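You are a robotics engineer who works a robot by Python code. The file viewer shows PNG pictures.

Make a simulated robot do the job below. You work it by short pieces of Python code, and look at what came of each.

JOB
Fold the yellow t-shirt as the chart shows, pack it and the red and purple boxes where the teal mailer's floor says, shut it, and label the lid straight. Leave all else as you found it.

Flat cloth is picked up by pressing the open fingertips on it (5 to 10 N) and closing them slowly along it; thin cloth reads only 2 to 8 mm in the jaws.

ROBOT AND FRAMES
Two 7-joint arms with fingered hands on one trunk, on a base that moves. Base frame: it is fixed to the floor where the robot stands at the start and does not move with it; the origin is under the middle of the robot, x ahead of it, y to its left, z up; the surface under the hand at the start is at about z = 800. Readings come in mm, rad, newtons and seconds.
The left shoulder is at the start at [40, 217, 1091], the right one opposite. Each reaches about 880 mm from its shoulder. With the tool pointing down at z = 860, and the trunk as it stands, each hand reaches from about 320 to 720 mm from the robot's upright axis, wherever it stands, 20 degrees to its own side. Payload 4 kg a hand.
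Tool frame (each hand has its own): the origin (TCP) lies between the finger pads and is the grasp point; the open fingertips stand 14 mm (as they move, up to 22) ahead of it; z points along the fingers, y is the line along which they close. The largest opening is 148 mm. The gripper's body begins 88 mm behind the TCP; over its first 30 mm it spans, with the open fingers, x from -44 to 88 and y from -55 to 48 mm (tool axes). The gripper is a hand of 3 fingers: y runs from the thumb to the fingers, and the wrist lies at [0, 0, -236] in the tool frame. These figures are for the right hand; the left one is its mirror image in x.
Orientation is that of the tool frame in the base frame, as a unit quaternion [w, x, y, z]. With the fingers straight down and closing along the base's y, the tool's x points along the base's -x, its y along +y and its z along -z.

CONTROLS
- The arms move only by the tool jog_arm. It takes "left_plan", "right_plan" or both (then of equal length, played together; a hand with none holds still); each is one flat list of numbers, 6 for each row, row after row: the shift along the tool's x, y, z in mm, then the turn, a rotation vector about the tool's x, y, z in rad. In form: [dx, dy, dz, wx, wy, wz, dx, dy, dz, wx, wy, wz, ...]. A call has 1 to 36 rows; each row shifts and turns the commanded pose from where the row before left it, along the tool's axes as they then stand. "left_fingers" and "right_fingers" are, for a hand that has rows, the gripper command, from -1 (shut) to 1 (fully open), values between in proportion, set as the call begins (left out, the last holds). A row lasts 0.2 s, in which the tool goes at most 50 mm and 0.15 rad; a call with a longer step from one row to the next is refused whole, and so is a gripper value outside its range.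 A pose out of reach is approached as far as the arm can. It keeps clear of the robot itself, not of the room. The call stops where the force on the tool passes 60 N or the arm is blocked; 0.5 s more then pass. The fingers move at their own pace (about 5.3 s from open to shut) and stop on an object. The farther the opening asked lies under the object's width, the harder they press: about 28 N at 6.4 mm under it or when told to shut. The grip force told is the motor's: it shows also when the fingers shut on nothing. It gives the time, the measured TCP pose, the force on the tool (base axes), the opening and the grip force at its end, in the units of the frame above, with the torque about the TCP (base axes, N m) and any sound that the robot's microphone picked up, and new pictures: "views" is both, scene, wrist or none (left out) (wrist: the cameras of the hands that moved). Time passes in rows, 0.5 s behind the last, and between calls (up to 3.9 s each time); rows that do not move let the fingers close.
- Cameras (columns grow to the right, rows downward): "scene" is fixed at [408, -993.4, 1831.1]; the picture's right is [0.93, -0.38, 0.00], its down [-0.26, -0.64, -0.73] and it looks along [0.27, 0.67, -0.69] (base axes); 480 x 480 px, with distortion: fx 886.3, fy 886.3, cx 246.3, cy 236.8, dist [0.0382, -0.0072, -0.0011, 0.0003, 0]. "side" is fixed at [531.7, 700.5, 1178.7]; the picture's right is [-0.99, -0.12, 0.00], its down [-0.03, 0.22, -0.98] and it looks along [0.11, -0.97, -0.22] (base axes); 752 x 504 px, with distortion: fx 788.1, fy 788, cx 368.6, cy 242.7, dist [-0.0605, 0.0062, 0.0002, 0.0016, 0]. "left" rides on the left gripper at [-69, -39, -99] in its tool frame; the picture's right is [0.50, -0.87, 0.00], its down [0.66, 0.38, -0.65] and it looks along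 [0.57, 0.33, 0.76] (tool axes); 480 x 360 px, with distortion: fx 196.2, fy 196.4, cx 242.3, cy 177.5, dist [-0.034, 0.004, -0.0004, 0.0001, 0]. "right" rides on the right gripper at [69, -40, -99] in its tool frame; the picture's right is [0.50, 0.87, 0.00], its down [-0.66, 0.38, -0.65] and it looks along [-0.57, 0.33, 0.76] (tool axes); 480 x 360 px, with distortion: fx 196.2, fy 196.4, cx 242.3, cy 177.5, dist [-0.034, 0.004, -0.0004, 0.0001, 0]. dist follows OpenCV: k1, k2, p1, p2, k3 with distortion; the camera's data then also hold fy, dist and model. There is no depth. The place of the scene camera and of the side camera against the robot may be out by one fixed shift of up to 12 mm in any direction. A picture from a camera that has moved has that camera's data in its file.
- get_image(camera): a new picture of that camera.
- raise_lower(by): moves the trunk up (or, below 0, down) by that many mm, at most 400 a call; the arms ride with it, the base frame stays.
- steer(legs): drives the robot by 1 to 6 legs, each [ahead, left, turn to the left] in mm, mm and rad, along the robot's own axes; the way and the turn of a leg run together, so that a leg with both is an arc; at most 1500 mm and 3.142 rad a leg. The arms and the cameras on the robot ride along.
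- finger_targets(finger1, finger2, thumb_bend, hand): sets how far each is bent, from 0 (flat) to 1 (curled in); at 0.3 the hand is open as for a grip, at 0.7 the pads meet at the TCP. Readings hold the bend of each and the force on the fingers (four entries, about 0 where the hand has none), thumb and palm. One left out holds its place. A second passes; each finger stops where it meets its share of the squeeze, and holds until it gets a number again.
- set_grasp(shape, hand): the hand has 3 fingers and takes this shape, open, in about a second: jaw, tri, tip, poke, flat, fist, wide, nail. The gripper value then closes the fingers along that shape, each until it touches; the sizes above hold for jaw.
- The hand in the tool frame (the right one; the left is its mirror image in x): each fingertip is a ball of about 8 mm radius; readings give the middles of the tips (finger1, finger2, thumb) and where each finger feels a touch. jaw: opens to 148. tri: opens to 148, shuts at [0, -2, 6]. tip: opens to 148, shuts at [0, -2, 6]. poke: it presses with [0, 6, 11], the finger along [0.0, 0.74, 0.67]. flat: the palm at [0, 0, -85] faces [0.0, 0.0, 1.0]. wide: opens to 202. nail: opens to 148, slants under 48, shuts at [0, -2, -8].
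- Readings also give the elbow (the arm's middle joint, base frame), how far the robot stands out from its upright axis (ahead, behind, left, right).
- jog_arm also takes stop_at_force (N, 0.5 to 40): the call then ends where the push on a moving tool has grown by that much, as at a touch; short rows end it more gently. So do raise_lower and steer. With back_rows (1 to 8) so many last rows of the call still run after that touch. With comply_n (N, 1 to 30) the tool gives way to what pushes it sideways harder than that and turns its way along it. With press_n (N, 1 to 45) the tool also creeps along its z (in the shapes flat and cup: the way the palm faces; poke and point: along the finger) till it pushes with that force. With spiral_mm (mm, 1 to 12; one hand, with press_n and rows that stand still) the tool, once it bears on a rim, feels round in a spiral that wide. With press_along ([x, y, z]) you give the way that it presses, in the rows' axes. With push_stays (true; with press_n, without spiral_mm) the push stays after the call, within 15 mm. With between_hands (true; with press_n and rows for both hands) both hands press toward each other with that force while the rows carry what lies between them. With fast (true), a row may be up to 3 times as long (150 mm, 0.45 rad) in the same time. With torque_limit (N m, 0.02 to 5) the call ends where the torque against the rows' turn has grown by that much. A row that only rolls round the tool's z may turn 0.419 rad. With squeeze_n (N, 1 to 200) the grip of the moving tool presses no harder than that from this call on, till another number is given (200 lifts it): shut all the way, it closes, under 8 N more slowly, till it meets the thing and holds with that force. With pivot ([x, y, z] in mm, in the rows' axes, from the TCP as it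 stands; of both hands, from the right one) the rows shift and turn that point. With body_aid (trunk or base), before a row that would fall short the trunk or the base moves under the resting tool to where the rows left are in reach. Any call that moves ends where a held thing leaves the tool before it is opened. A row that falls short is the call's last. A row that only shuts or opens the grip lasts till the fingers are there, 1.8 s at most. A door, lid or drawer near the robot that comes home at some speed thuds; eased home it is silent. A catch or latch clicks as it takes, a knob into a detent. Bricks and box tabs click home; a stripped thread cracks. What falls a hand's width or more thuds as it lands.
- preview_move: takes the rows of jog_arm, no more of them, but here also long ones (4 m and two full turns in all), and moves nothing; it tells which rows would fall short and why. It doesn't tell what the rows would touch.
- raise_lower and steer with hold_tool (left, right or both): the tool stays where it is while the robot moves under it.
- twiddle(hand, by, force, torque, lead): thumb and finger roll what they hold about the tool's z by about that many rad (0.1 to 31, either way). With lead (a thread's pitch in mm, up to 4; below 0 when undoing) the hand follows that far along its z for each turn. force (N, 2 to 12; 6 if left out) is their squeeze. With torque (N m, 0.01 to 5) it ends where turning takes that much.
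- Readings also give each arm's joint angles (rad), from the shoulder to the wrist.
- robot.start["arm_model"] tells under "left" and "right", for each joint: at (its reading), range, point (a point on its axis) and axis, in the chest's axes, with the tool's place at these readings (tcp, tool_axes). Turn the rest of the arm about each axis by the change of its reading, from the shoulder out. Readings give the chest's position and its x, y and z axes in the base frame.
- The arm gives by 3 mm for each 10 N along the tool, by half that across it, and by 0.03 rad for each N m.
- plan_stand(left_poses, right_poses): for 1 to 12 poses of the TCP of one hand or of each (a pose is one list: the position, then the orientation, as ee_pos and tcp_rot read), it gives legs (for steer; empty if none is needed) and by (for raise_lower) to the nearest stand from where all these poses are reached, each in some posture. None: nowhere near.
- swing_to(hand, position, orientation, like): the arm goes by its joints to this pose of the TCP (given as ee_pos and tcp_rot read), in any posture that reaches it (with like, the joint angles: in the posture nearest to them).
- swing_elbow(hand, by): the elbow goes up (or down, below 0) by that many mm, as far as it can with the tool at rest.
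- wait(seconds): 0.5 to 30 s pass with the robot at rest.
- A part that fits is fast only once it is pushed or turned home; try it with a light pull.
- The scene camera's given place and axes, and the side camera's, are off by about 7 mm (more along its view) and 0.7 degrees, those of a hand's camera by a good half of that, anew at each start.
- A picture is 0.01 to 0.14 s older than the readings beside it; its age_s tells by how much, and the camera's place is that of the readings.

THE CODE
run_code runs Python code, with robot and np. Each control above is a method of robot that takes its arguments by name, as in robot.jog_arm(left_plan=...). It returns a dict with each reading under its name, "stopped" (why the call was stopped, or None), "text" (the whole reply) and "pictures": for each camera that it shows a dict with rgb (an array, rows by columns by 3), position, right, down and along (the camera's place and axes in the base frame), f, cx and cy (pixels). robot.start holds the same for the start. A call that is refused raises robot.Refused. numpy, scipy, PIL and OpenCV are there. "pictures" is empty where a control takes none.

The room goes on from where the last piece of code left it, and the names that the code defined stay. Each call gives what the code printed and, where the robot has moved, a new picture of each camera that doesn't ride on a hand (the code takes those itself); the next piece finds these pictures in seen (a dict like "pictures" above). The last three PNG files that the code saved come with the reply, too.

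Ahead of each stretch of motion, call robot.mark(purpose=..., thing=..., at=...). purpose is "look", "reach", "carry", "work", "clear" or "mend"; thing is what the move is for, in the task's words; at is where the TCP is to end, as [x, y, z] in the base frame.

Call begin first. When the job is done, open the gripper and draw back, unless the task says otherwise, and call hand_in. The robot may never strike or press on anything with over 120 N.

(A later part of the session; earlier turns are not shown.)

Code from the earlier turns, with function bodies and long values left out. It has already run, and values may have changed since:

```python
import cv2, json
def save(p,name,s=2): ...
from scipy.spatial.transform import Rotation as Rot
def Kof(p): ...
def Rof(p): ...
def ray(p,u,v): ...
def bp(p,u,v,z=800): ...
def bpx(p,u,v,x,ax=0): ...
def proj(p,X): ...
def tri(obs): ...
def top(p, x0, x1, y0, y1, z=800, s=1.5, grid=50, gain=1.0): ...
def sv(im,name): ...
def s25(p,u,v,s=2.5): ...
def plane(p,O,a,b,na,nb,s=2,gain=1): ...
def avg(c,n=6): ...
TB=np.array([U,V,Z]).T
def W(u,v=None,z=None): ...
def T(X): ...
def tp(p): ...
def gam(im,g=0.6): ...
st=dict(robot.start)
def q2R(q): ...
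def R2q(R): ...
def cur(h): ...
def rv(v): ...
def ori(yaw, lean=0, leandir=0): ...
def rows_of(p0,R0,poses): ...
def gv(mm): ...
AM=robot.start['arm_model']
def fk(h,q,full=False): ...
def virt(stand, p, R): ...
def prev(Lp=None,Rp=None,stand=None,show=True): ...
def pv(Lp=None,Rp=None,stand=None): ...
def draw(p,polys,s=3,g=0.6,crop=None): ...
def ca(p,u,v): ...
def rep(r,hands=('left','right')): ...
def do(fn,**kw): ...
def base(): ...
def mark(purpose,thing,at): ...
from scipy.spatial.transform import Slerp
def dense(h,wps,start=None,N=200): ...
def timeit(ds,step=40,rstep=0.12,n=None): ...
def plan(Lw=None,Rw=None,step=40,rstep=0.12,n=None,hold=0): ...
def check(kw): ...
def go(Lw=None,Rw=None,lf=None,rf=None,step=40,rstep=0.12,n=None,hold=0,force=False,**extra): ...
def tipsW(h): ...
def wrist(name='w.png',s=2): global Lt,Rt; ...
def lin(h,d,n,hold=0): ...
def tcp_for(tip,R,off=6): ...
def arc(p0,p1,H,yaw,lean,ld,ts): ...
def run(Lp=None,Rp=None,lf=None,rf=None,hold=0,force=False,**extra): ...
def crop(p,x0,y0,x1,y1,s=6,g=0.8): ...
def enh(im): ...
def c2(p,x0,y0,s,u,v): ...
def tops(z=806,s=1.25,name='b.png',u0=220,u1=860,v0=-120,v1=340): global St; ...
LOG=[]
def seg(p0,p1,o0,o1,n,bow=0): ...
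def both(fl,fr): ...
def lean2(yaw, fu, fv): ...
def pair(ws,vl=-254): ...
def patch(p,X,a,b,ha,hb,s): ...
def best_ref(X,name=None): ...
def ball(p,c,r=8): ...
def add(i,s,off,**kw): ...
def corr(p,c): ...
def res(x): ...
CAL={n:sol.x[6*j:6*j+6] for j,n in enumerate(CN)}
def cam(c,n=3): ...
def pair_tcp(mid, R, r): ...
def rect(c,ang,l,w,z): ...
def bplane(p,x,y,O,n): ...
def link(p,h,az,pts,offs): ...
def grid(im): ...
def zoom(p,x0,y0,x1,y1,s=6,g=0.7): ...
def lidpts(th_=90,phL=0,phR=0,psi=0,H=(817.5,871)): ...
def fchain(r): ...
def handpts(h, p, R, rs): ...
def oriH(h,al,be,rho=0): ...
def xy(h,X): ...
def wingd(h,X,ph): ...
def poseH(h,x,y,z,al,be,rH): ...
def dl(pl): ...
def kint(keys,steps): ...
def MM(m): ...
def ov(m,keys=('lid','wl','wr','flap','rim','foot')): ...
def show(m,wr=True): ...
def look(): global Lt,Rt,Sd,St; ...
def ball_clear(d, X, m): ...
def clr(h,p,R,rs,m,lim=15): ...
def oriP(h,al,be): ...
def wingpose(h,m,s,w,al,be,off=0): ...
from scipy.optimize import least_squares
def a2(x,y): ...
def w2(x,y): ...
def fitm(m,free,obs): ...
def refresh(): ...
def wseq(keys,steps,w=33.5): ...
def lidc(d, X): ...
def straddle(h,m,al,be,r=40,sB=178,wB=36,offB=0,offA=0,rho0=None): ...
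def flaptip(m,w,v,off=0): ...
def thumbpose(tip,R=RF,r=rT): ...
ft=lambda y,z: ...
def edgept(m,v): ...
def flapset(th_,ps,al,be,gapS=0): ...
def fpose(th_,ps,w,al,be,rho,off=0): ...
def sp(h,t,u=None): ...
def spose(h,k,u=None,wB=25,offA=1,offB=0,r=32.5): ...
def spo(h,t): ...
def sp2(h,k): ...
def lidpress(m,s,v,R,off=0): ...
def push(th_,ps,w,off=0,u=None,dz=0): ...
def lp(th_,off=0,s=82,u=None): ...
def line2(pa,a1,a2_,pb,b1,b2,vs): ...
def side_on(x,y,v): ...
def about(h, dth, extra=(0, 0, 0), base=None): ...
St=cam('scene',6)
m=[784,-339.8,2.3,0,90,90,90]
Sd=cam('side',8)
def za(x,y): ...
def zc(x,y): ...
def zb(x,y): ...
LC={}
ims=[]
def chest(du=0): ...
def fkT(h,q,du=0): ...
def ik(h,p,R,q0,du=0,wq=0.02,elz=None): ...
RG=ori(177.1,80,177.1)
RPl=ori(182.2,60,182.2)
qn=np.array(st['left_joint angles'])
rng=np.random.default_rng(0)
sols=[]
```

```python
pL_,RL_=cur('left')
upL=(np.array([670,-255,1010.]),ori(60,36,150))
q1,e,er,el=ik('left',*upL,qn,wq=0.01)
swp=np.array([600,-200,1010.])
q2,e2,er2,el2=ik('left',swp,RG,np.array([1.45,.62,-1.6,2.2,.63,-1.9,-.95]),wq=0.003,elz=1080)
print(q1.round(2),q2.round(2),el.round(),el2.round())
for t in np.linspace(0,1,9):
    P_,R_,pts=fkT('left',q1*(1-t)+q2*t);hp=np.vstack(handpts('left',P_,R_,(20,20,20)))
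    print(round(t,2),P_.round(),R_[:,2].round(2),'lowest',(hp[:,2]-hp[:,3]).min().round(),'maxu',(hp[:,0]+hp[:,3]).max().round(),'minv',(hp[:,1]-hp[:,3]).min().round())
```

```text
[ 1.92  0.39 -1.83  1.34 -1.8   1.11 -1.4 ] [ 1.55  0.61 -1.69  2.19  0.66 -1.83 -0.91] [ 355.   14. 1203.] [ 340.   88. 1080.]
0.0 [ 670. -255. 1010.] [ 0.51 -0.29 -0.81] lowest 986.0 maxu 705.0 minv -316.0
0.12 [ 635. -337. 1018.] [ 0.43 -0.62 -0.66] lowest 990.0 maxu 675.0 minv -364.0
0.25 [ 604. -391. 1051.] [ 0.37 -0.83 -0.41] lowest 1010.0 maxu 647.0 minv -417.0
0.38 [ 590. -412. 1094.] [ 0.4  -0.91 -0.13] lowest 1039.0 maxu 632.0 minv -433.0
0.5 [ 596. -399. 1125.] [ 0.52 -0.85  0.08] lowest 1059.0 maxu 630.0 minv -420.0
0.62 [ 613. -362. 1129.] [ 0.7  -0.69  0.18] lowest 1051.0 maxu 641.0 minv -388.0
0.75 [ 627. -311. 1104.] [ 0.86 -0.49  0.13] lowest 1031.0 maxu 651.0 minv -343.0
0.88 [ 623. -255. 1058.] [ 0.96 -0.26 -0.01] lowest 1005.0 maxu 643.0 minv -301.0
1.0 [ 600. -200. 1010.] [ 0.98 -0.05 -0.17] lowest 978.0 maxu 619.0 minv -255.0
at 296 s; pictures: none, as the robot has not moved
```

```python
pL_,RL_=cur('left');pR_,RR_=cur('right')
RRp=ori(245,35,235);parkR=(np.array([590,-545,965.]),RRp)
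wl=[(pL_+[-1,1,22],RL_),(pL_+[-12,18,75],Slerp([0,1],Rot.from_matrix([RL_,upL[1]]))(0.45).as_matrix()),upL]
wr=[(pR_+[10,-30,6],RR_),(pR_*0.4+parkR[0]*0.6+[0,0,8],Slerp([0,1],Rot.from_matrix([RR_,RRp]))(0.6).as_matrix()),parkR]
tl,tr=timeit([dense('left',wl),dense('right',wr)],30,0.1)
mark('clear','mailer lid',upL[0])
run(tl[:2],tr[:2],rf=0)
run(tl[2:],tr[2:],lf=26)
look();show(m)
sv(np.hstack([zoom(Sd,395,270,465,385,s=9,g=0.55),zoom(St,170,365,260,480,s=9,g=0.55)]),'b.png')
```

```text
t 296.6 stopped None
left p [ 697.6 -300.1  900.3] z [ 0.3  -0.36 -0.88] y [ 0.75  0.67 -0.02] F [0.7 0.9 0. ] w 0.0 gf 12.2 ff [0.0, 0.1, 0.0, 0.0, 0.0, 0.1] elb [ 387.  -63. 1131.]
right p [ 517.4 -381.1  970. ] z [ 0.64  0.3  -0.71] y [ 0.05 -0.93 -0.36] F [ 0.7 -1.6  2.4] w 70.7 gf 0.0 ff [0.0, 0.0, 0.1, 0.0, 0.1, 0.1] elb [ 317. -718. 1215.]
  > left joints allow a turn about the tool's z of: [0.873, -5.236]
  > right joints allow a turn about the tool's z of: [3.665, -3.84]
t 299.8 stopped None
left p [ 671.5 -256.3 1010.2] z [ 0.5  -0.3  -0.81] y [ 0.51  0.86 -0.  ] F [-0.1  1.4 -0.1] w 26.1 gf 0.1 ff [0.0, 0.0, 0.0, 0.1, 0.0, 0.0] elb [ 349.   14. 1219.]
right p [ 589.5 -545.9  965.4] z [ 0.33  0.46 -0.82] y [-0.32 -0.76 -0.56] F [ 1.1 -0.6  0.8] w 0.0 gf 3.7 ff [0.0, 0.0, 0.0, 0.0, 0.0, 0.0] elb [ 267. -799. 1164.]
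  > left joints allow a turn about the tool's z of: [1.571, -4.887]
  > right joints allow a turn about the tool's z of: [4.014, -2.094]
at 300 s; pictures: scene, side, a.png, w.png, b.png
```

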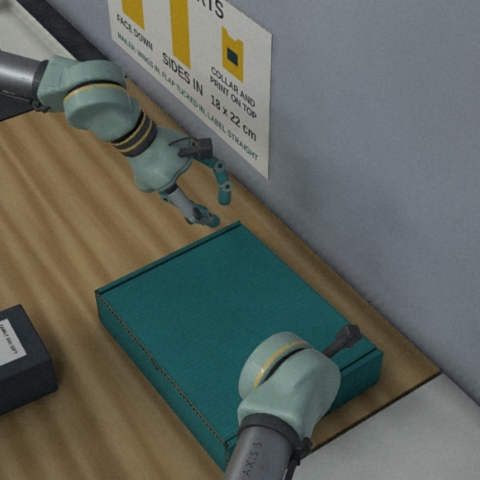

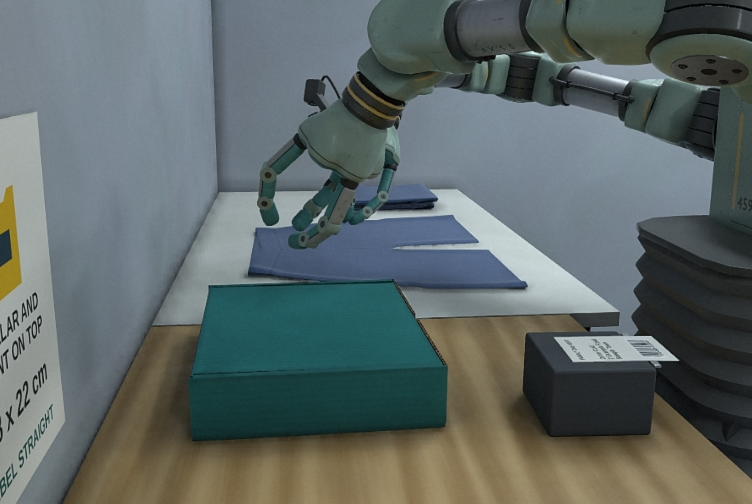

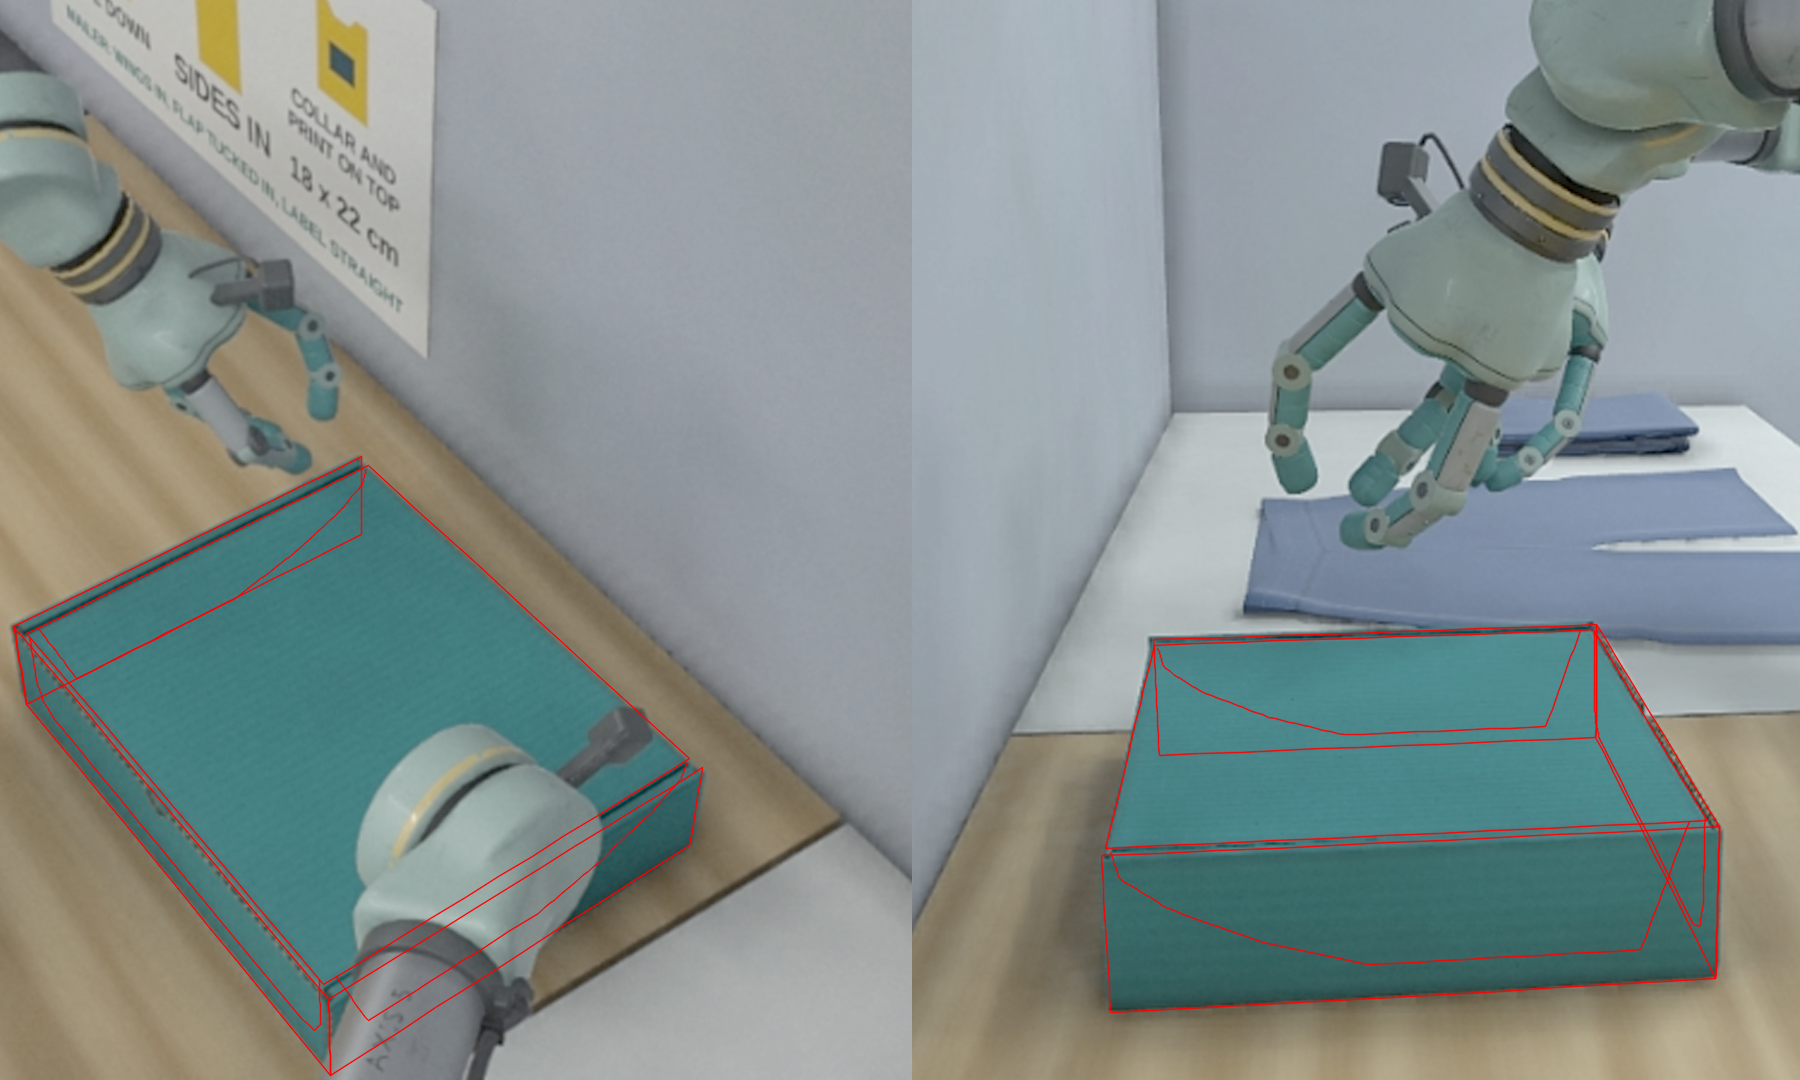

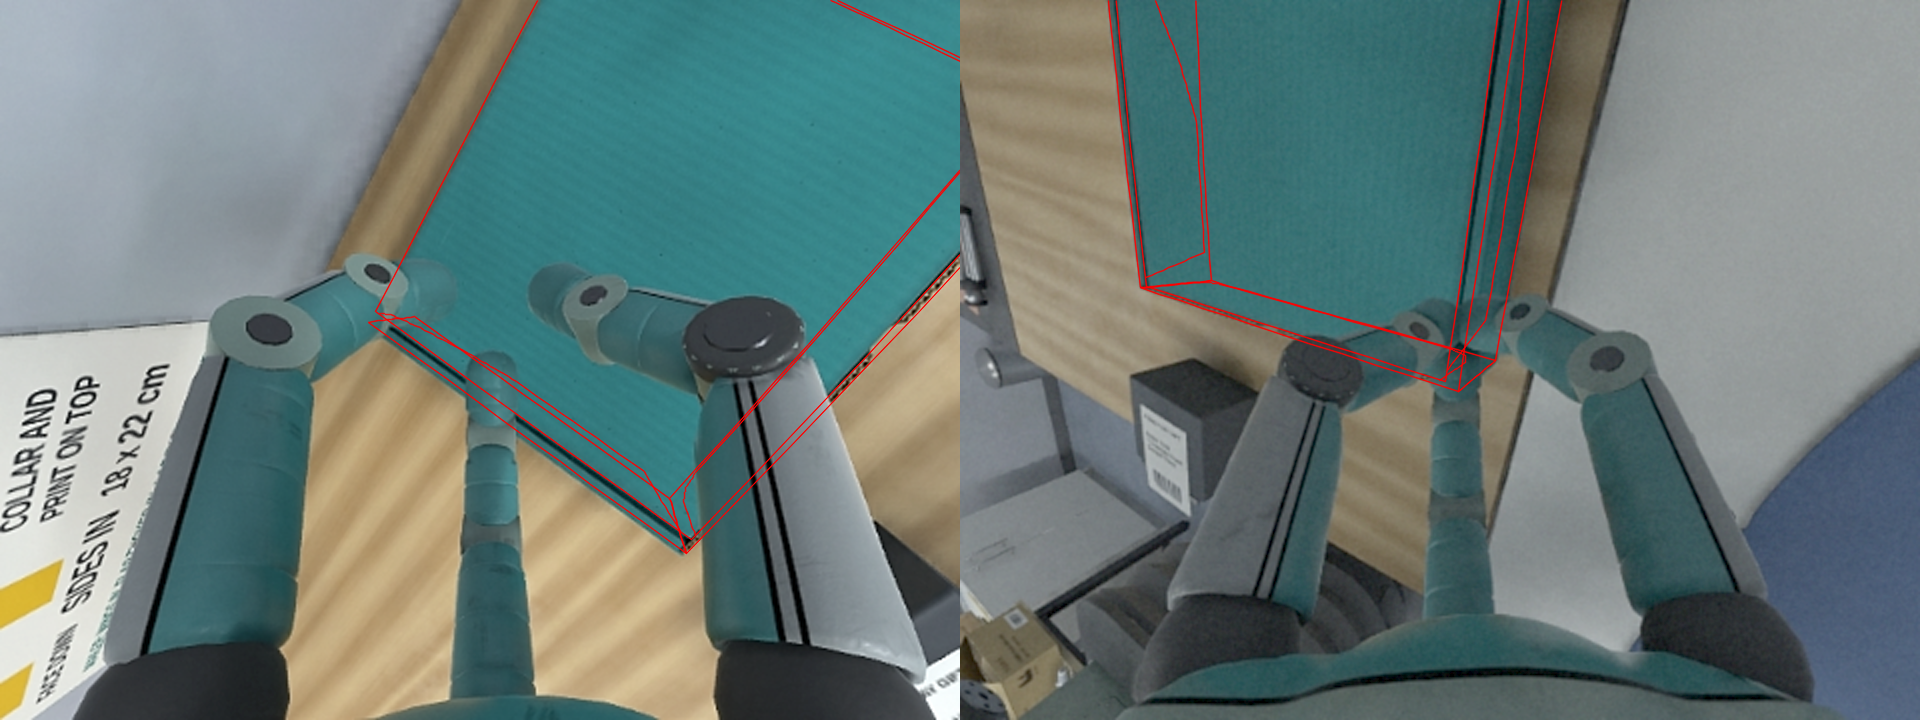

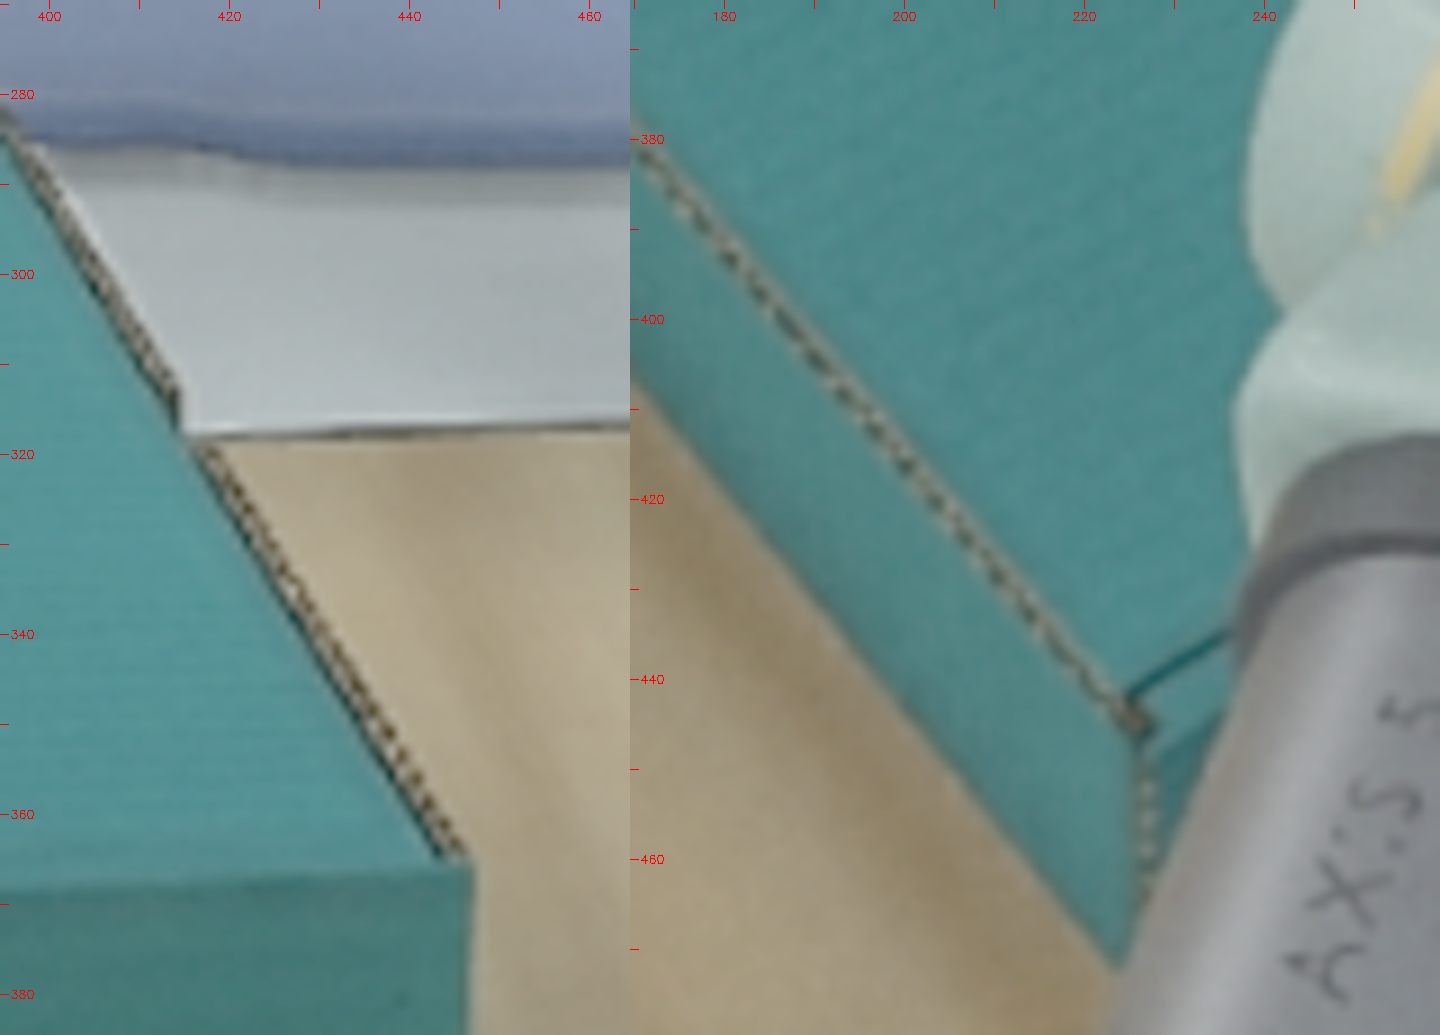

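```python
def quat(R):
    x,y,z,w=Rot.from_matrix(TB@R).as_quat();return [float(w),float(x),float(y),float(z)]
print(quat(cur('left')[1]),st['left_tcp_rot'])
mark('reach','label',[274,-199,877])
do('swing_to',hand='left',position=[float(x) for x in W(swp)],orientation=quat(RG),like=[float(x) for x in q2])
print(st['left_joint angles'])
if np.linalg.norm(cur('left')[0]-swp)<15 and not st['stopped']:
    do('steer',legs=[[-345,0,0]])
    print(base())
wrist()
```

```text
[0.3039930082412148, 0.15299648112140093, 0.938978403745068, -0.04999885003967351] [0.304, 0.153, 0.939, -0.05]
t 304.4 stopped None
left p [ 600.3 -199.5 1010. ] z [ 0.98 -0.05 -0.17] y [-0.17  0.01 -0.98] F [-0.4  1.5  0.8] w 26.1 gf 0.1 ff [0.0, 0.0, 0.0, 0.1, 0.1, 0.0] elb [ 338.   91. 1076.]
right p [ 589.4 -545.6  965.5] z [ 0.33  0.46 -0.82] y [-0.32 -0.76 -0.56] F [ 1.2 -0.6  1. ] w 0.0 gf 2.9 ff [0.0, 0.1, 0.1, 0.1, 0.0, 0.0] elb [ 267. -799. 1164.]
[1.531, 0.623, -1.658, 2.21, 0.66, -1.847, -0.922]
t 307.5 stopped None
left p [ 248.9 -200.9 1009.6] z [ 0.98 -0.05 -0.18] y [-0.18  0.01 -0.98] F [-0.   1.3  0.8] w 26.1 gf 0.1 ff [0.0, 0.0, 0.0, 0.0, 0.0, 0.0] elb [ -13.   90. 1076.]
right p [ 237.5 -546.9  965.2] z [ 0.33  0.46 -0.82] y [-0.32 -0.76 -0.56] F [ 1.2 -0.8  1. ] w 0.0 gf 3.5 ff [0.1, 0.0, 0.0, 0.1, 0.0, 0.0] elb [ -86. -800. 1164.]
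(array([-370. , -317.6]), np.float64(0.1), 1089.9)
at 307 s; pictures: scene, side, w.png
```

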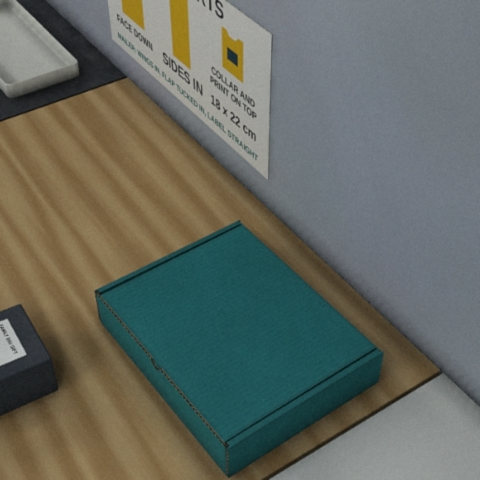

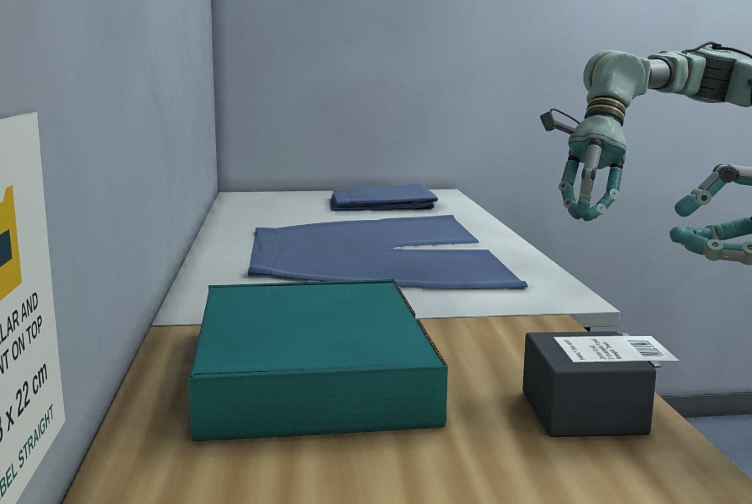

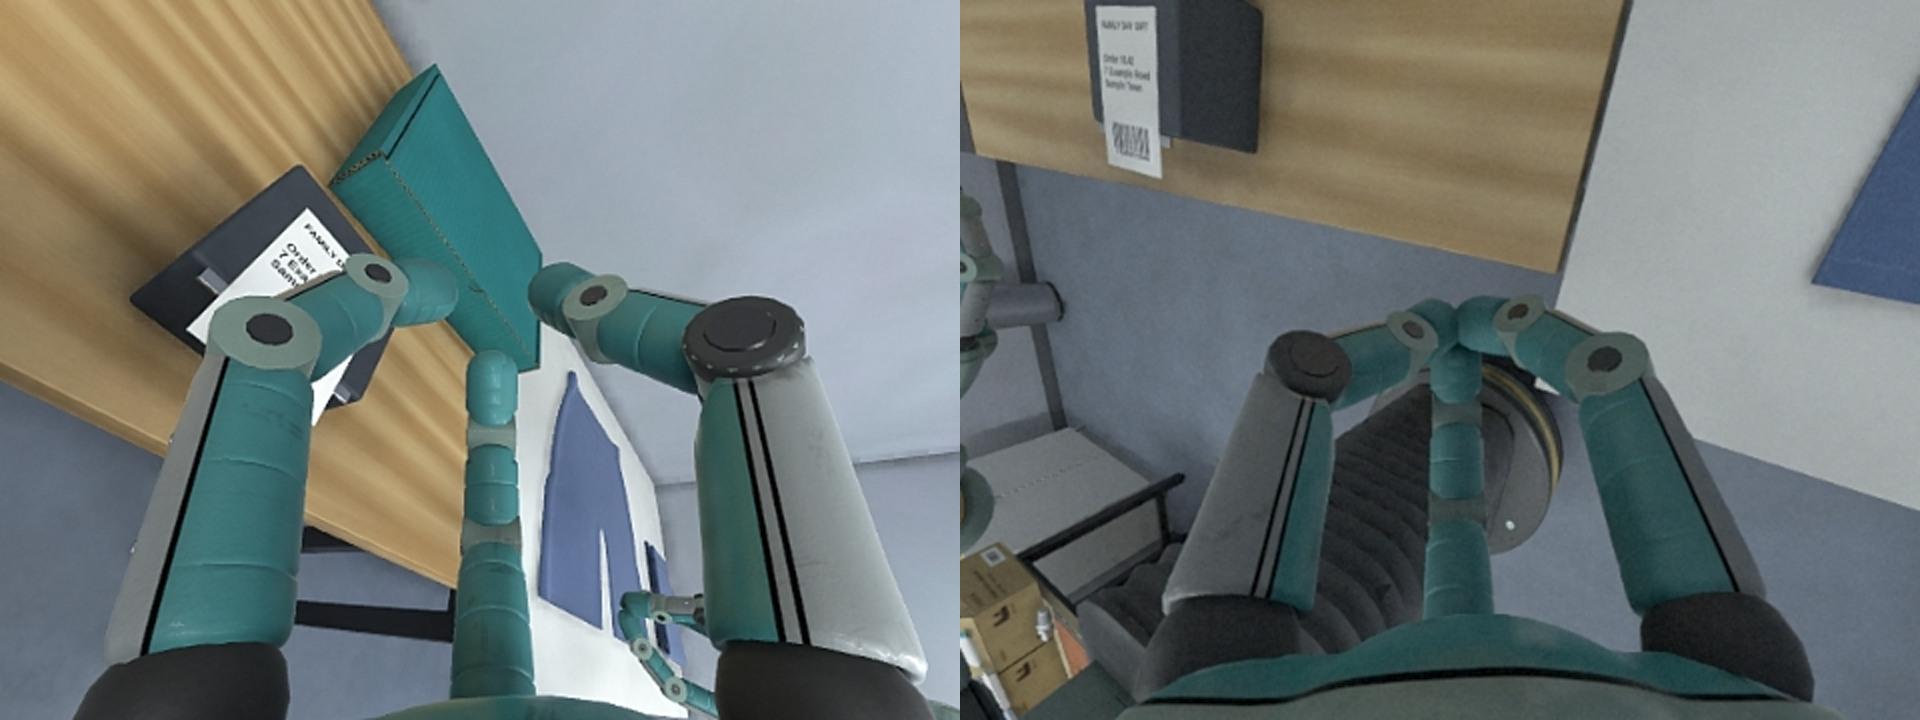

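```python
ax=(LC['FL']+LC['FR']-LC['NL']-LC['NR']);ax[2]=0;ax/=np.linalg.norm(ax);print(np.degrees(np.arctan2(ax[1],ax[0])))
nm_=(LC['NL']+LC['NR'])/2;PIN=np.array([0,-2.7,6])
RG=ori(177.2,81,177.2)
gp=nm_+ax*13-RG@PIN
go([(np.array([236,-199,950.]),RG),(gp-ax*42+[0,0,12],RG),(gp-ax*32,RG)],None,step=28)
Lt=cam('left');Sd=cam('side')
lab=np.array([LC[k] for k in('NL','FL','FR','NR','NL')])
sv(np.hstack([draw(Lt,dl([(lab,(255,0,0))]),s=2.5,g=0.9),zoom(Sd,620,280,752,430,s=6)]),'w.png')
print(tipsW('left').round(1),st['left_joint angles'])
```

```text
-2.7551325280376493
rows 8
t 309.5 stopped None
left p [ 240.4 -198.3  873.9] z [ 0.99 -0.05 -0.15] y [-0.15  0.01 -0.99] F [-0.5  1.1  0.7] w 26.1 gf 0.1 ff [0.0, 0.1, 0.0, 0.0, 0.1, 0.0] elb [-25.  82. 990.]
right p [ 236.9 -547.   965.6] z [ 0.33  0.46 -0.82] y [-0.32 -0.76 -0.56] F [ 1.3 -1.3  1. ] w 0.0 gf 3.3 ff [0.1, 0.0, 0.0, 0.0, 0.1, 0.1] elb [ -86. -800. 1165.]
  > left joints allow a turn about the tool's z of: [2.967, -4.189]
[[ 244.8 -180.4  863.5]
 [ 243.9 -216.1  862.5]
 [ 249.9 -199.   893.5]] [1.272, 0.597, -1.827, 2.08, 0.257, -1.787, -0.792]
at 310 s; pictures: scene, side, w.png
```

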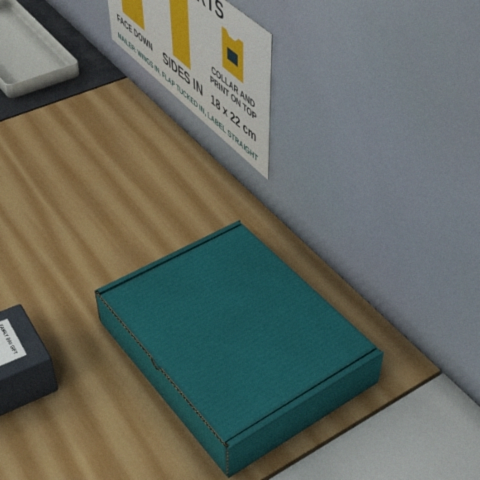

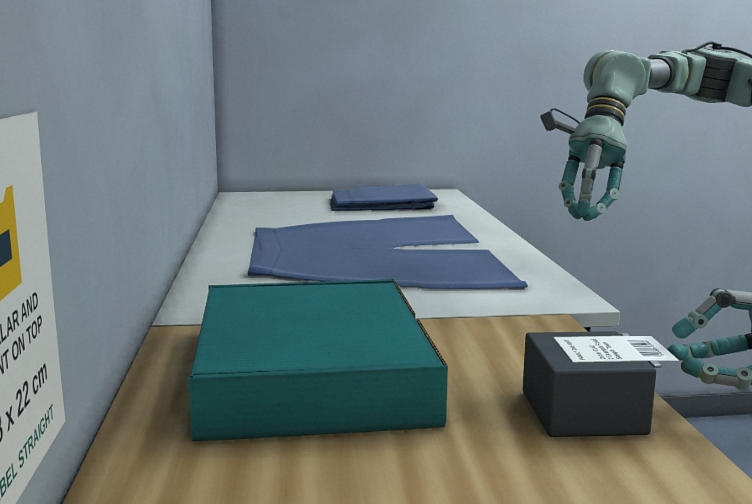

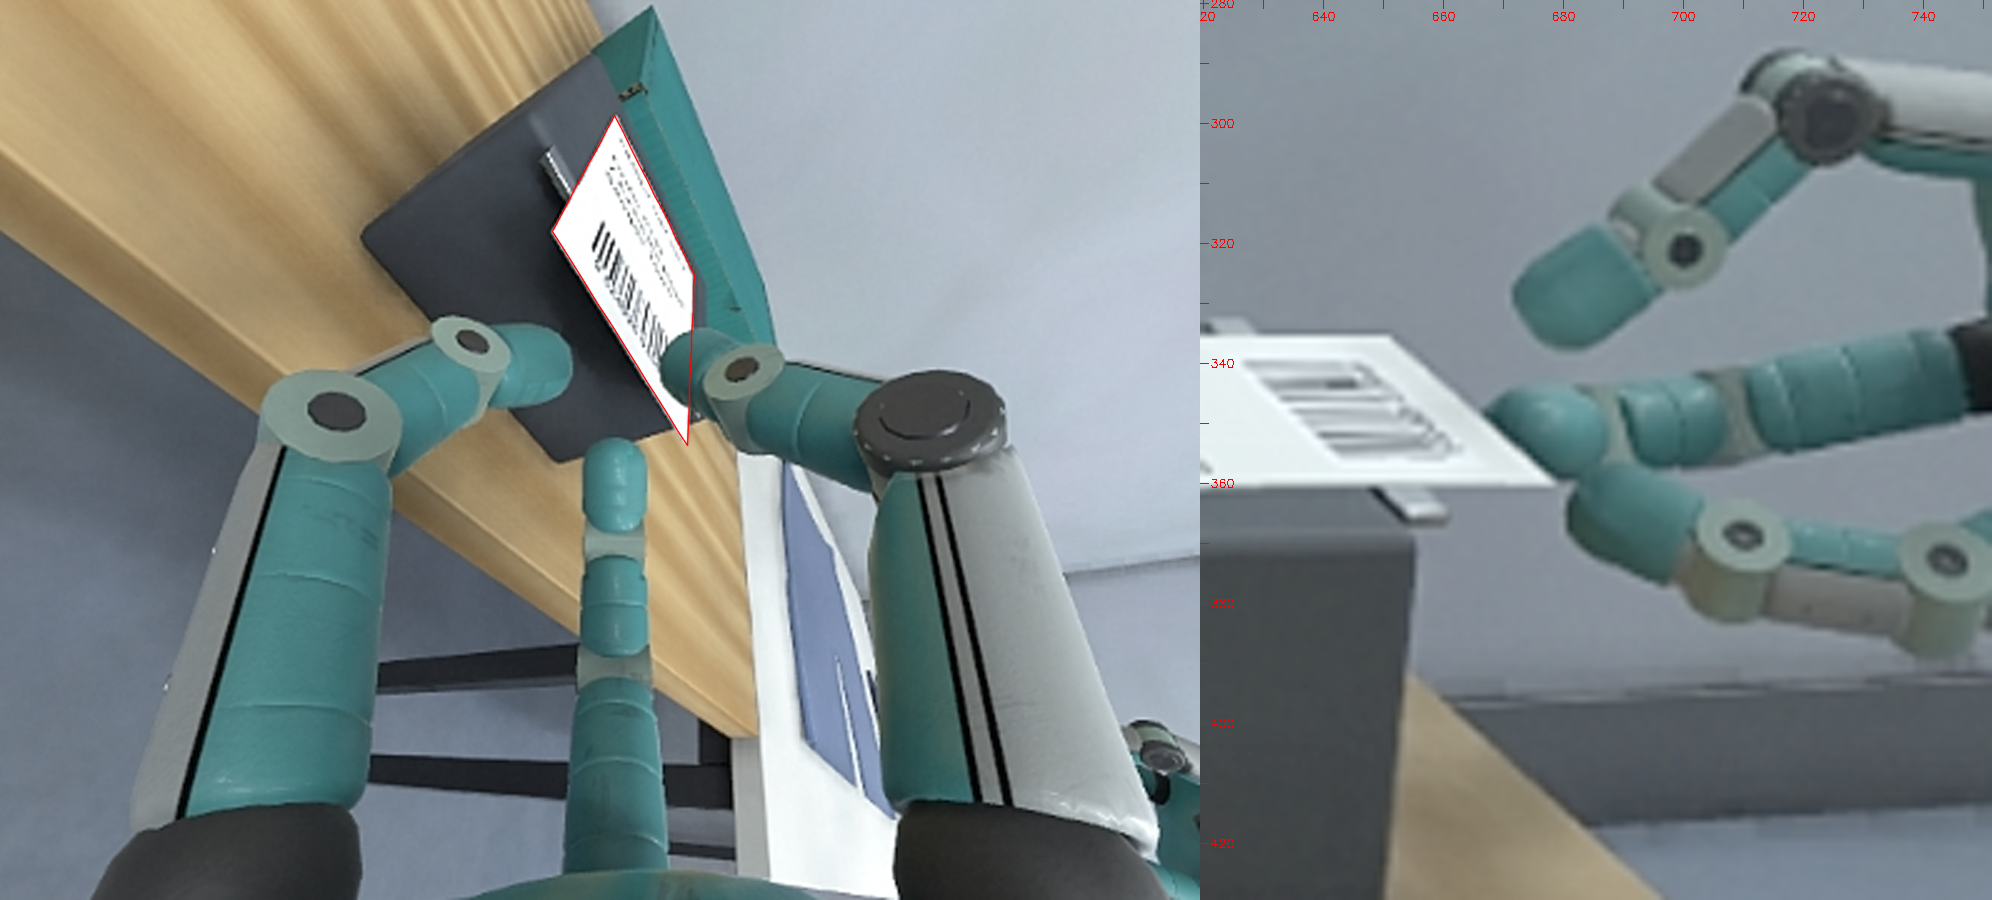

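```python
go([(gp+ax*1+[0,0,-0.6],RG)],None,n=5)
print(tipsW('left').round(1))
r=do('jog_arm',left_plan=[0.]*6*4,left_fingers=-1,squeeze_n=8)
print(tipsW('left').round(1),st['left_fingertips'])
Lt=cam('left');Sd=cam('side')
sv(np.hstack([draw(Lt,dl([(lab,(255,0,0))]),s=2.5,g=0.9),zoom(Sd,550,280,752,430,s=6)]),'w.png')
```

```text
rows 5
t 311.1 stopped None
left p [ 273.3 -198.6  873. ] z [ 0.99 -0.04 -0.16] y [-0.16  0.01 -0.99] F [-0.9  1.3  1.1] w 26.1 gf 0.1 ff [0.1, 0.0, 0.0, 0.0, 0.0, 0.0] elb [ -14.   72. 1003.]
right p [ 236.9 -546.9  965.6] z [ 0.33  0.46 -0.82] y [-0.32 -0.76 -0.56] F [ 1.2 -1.3  1.1] w 0.0 gf 3.2 ff [0.1, 0.0, 0.1, 0.0, 0.1, 0.0] elb [ -86. -800. 1165.]
  > left joints allow a turn about the tool's z of: [2.793, -4.189]
[[ 277.5 -180.6  862.6]
 [ 276.9 -216.3  861.6]
 [ 282.9 -199.2  892.5]]
t 313.1 stopped None
left p [ 274.4 -198.6  873.4] z [ 0.99 -0.04 -0.16] y [-0.16  0.01 -0.99] F [0.5 2.2 1.2] w 2.7 gf 7.9 ff [0.0, 0.0, 0.0, 0.0, 6.9, 0.0] elb [ -14.   72. 1003.]
right p [ 237.  -546.7  965.5] z [ 0.33  0.46 -0.82] y [-0.32 -0.76 -0.56] F [ 0.9 -0.7  1. ] w 0.0 gf 3.3 ff [0.0, 0.0, 0.1, 0.0, 0.0, 0.0] elb [ -86. -800. 1165.]
  > left_mean force: [-0.8, 1.49, 0.88]
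  > left_touch: [-, -, [-0.2, -4.7, 6.1]]
  > right_mean force: [1.31, -0.78, 1.0]
  > left joints allow a turn about the tool's z of: [2.793, -4.189]
[[ 278.2 -192.9  869. ]
 [ 278.7 -205.4  868.9]
 [ 281.4 -199.6  882.2]] [[-5.8, 3.8, 4.2], [6.6, 3.7, 5.2], [0.6, -9.8, 5.6]]
at 313 s; pictures: scene, side
```

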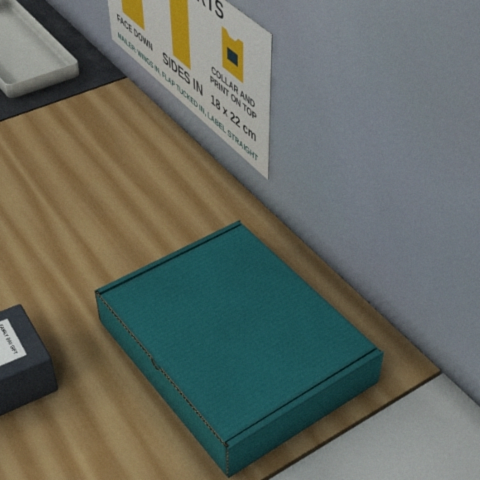

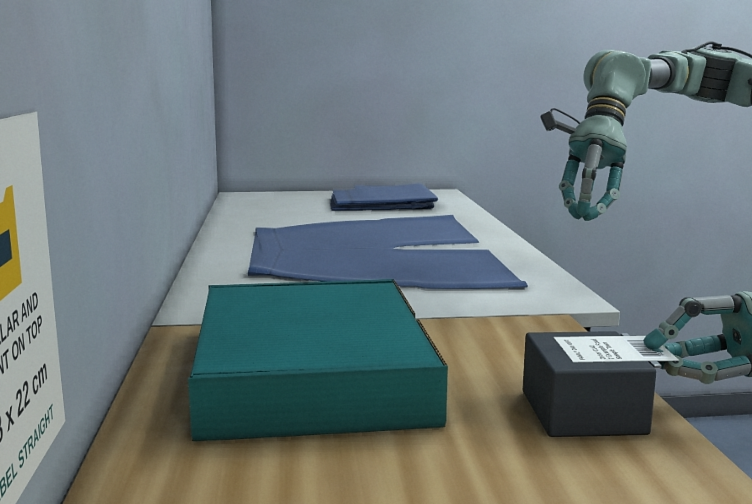

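```python
def labshow(name='p.png',x0=550,y0=280):
    global Lt,Sd
    Lt=cam('left');Sd=cam('side')
    sv(np.hstack([draw(Lt,[],s=2.5,g=0.9),zoom(Sd,x0,y0,min(752,x0+200),y0+180,s=5)]),name)
labshow()
```

```text
at 313 s; pictures: none, as the robot has not moved
```

```python
def labshow(name='p.png',x0=550,y0=280):
    global Lt,Sd
    Lt=cam('left');Sd=cam('side')
    sv(np.hstack([draw(Lt,[],s=2,g=0.9),zoom(Sd,x0,y0,min(752,x0+200),y0+144,s=5)]),name)
labshow()
```

```text
at 313 s; pictures: p.png
```

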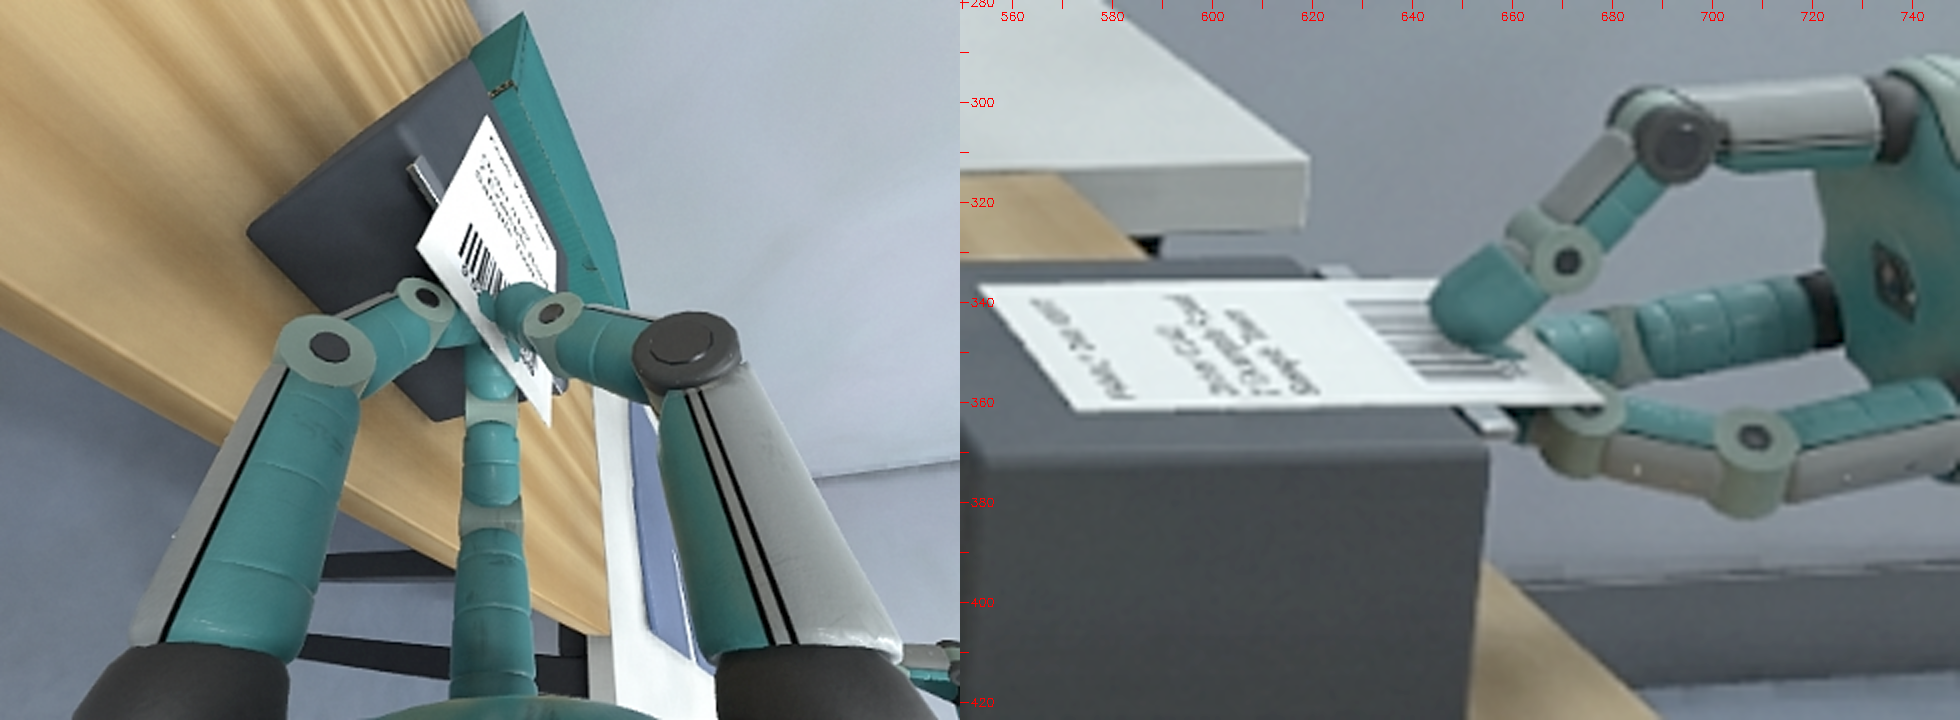

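```python
p0,R0=cur('left')
mark('work','label',p0+[-22,1,34])
run([(p0-ax*a+[0,0,b],R0) for a,b in[(2,2),(5,6),(9,12),(14,20),(18,28),(22,34)]],None,stop_at_force=12,hold=1)
print(st['left_fingertips'])
labshow(x0=550,y0=250)
```

```text
t 315.5 stopped None
left p [ 251.7 -197.7  907.3] z [ 0.99 -0.04 -0.16] y [-0.16  0.01 -0.99] F [-0.4  1.5  0.4] w 2.9 gf 8.1 ff [0.1, 0.1, 0.1, 0.0, 6.6, 0.1] elb [ -18.   83. 1013.]
right p [ 237.  -547.   965.5] z [ 0.33  0.46 -0.82] y [-0.32 -0.76 -0.56] F [ 1.1 -1.   0.8] w 0.0 gf 3.1 ff [0.1, 0.0, 0.0, 0.0, 0.0, 0.0] elb [ -86. -800. 1164.]
  > left_touch: [-, -, [-0.3, -3.3, 5.9]]
  > left joints allow a turn about the tool's z of: [2.967, -4.189]
[[-6.0, 2.6, 5.1], [6.6, 3.7, 5.2], [0.6, -9.8, 5.6]]
at 316 s; pictures: scene, side, p.png
```

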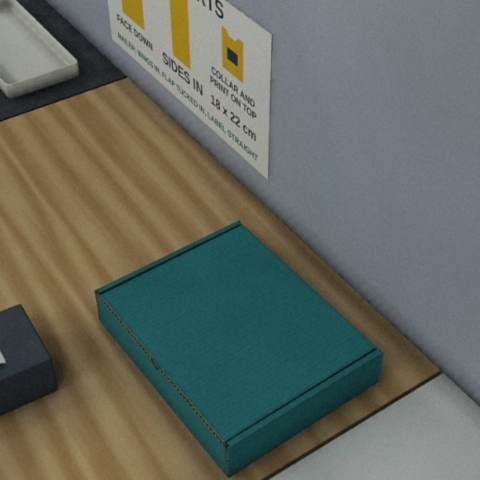

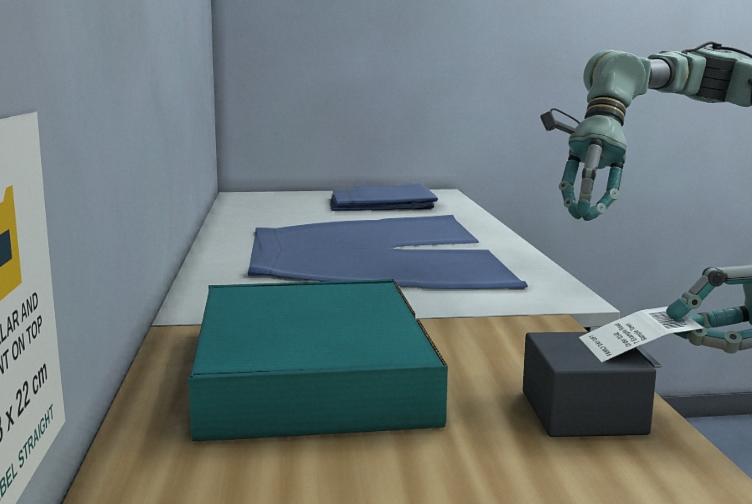

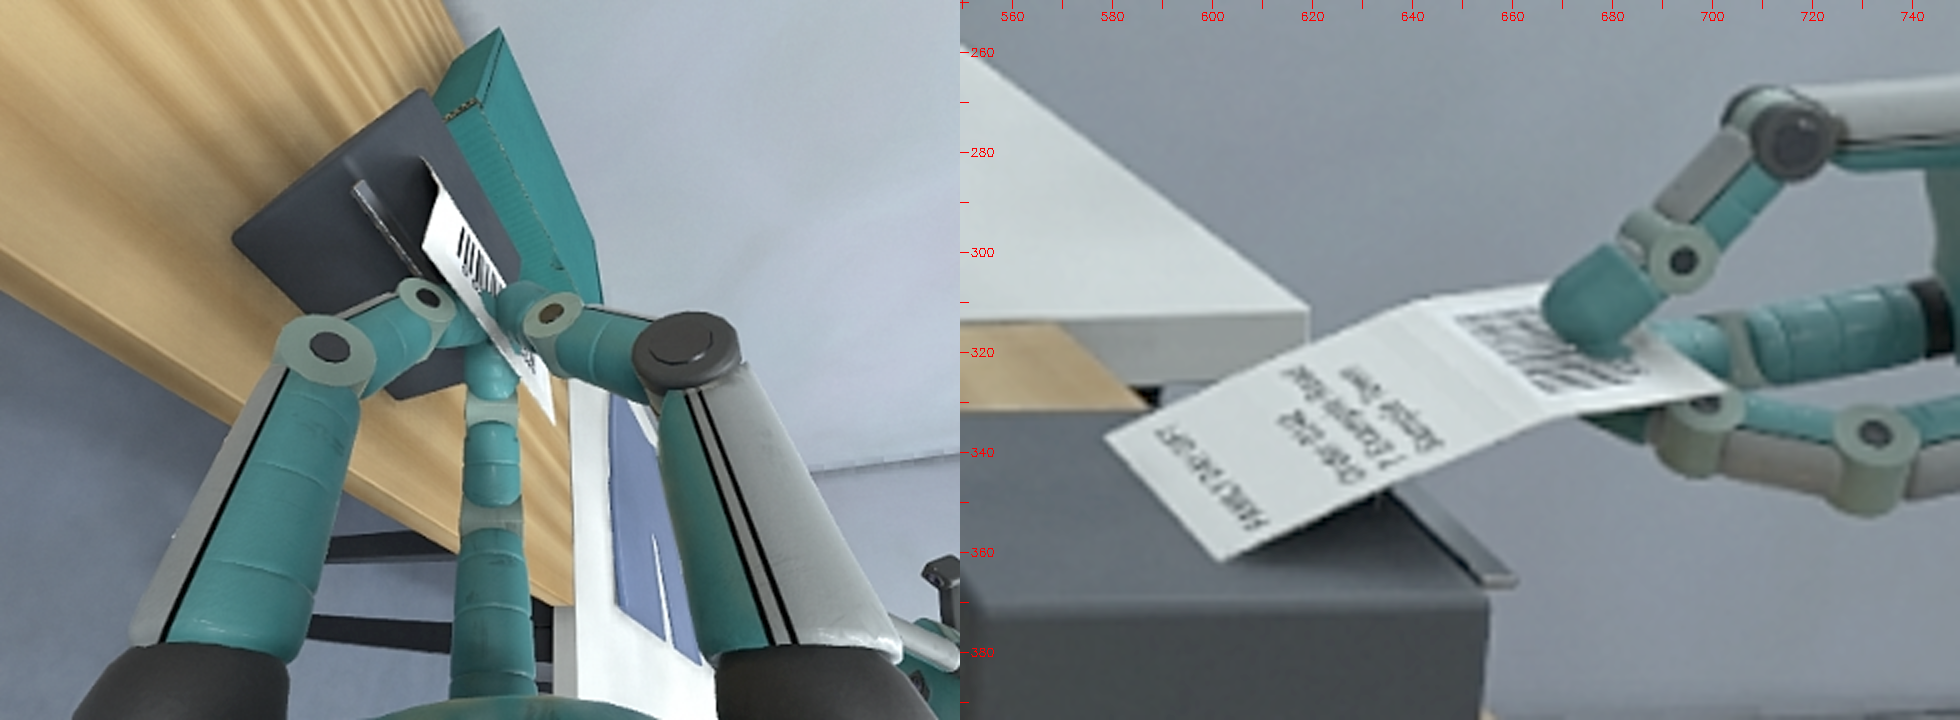

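```python
print(base(), cur('left'), cur('right'))
look()
sv(St['rgb'],'s.png'); sv(Sd['rgb'],'d.png'); sv(Lt['rgb'],'l.png')
import inspect
```

```text
(array([-369.9, -317.5]), np.float64(0.1), 1090.2) (array([ 251.70625729, -197.65184048,  907.3       ]), array([[-0.04504595, -0.15741679,  0.98650434],
       [-0.99898037,  0.01007645, -0.04400773],
       [-0.00301291, -0.98748084, -0.15771019]])) (array([ 237.04431141, -547.03838478,  965.5       ]), array([[ 0.88791289, -0.31884795,  0.33158209],
       [-0.44764392, -0.76491207,  0.46316784],
       [ 0.10595102, -0.5596834 , -0.82190563]]))
at 316 s; pictures: s.png, d.png, l.png
```

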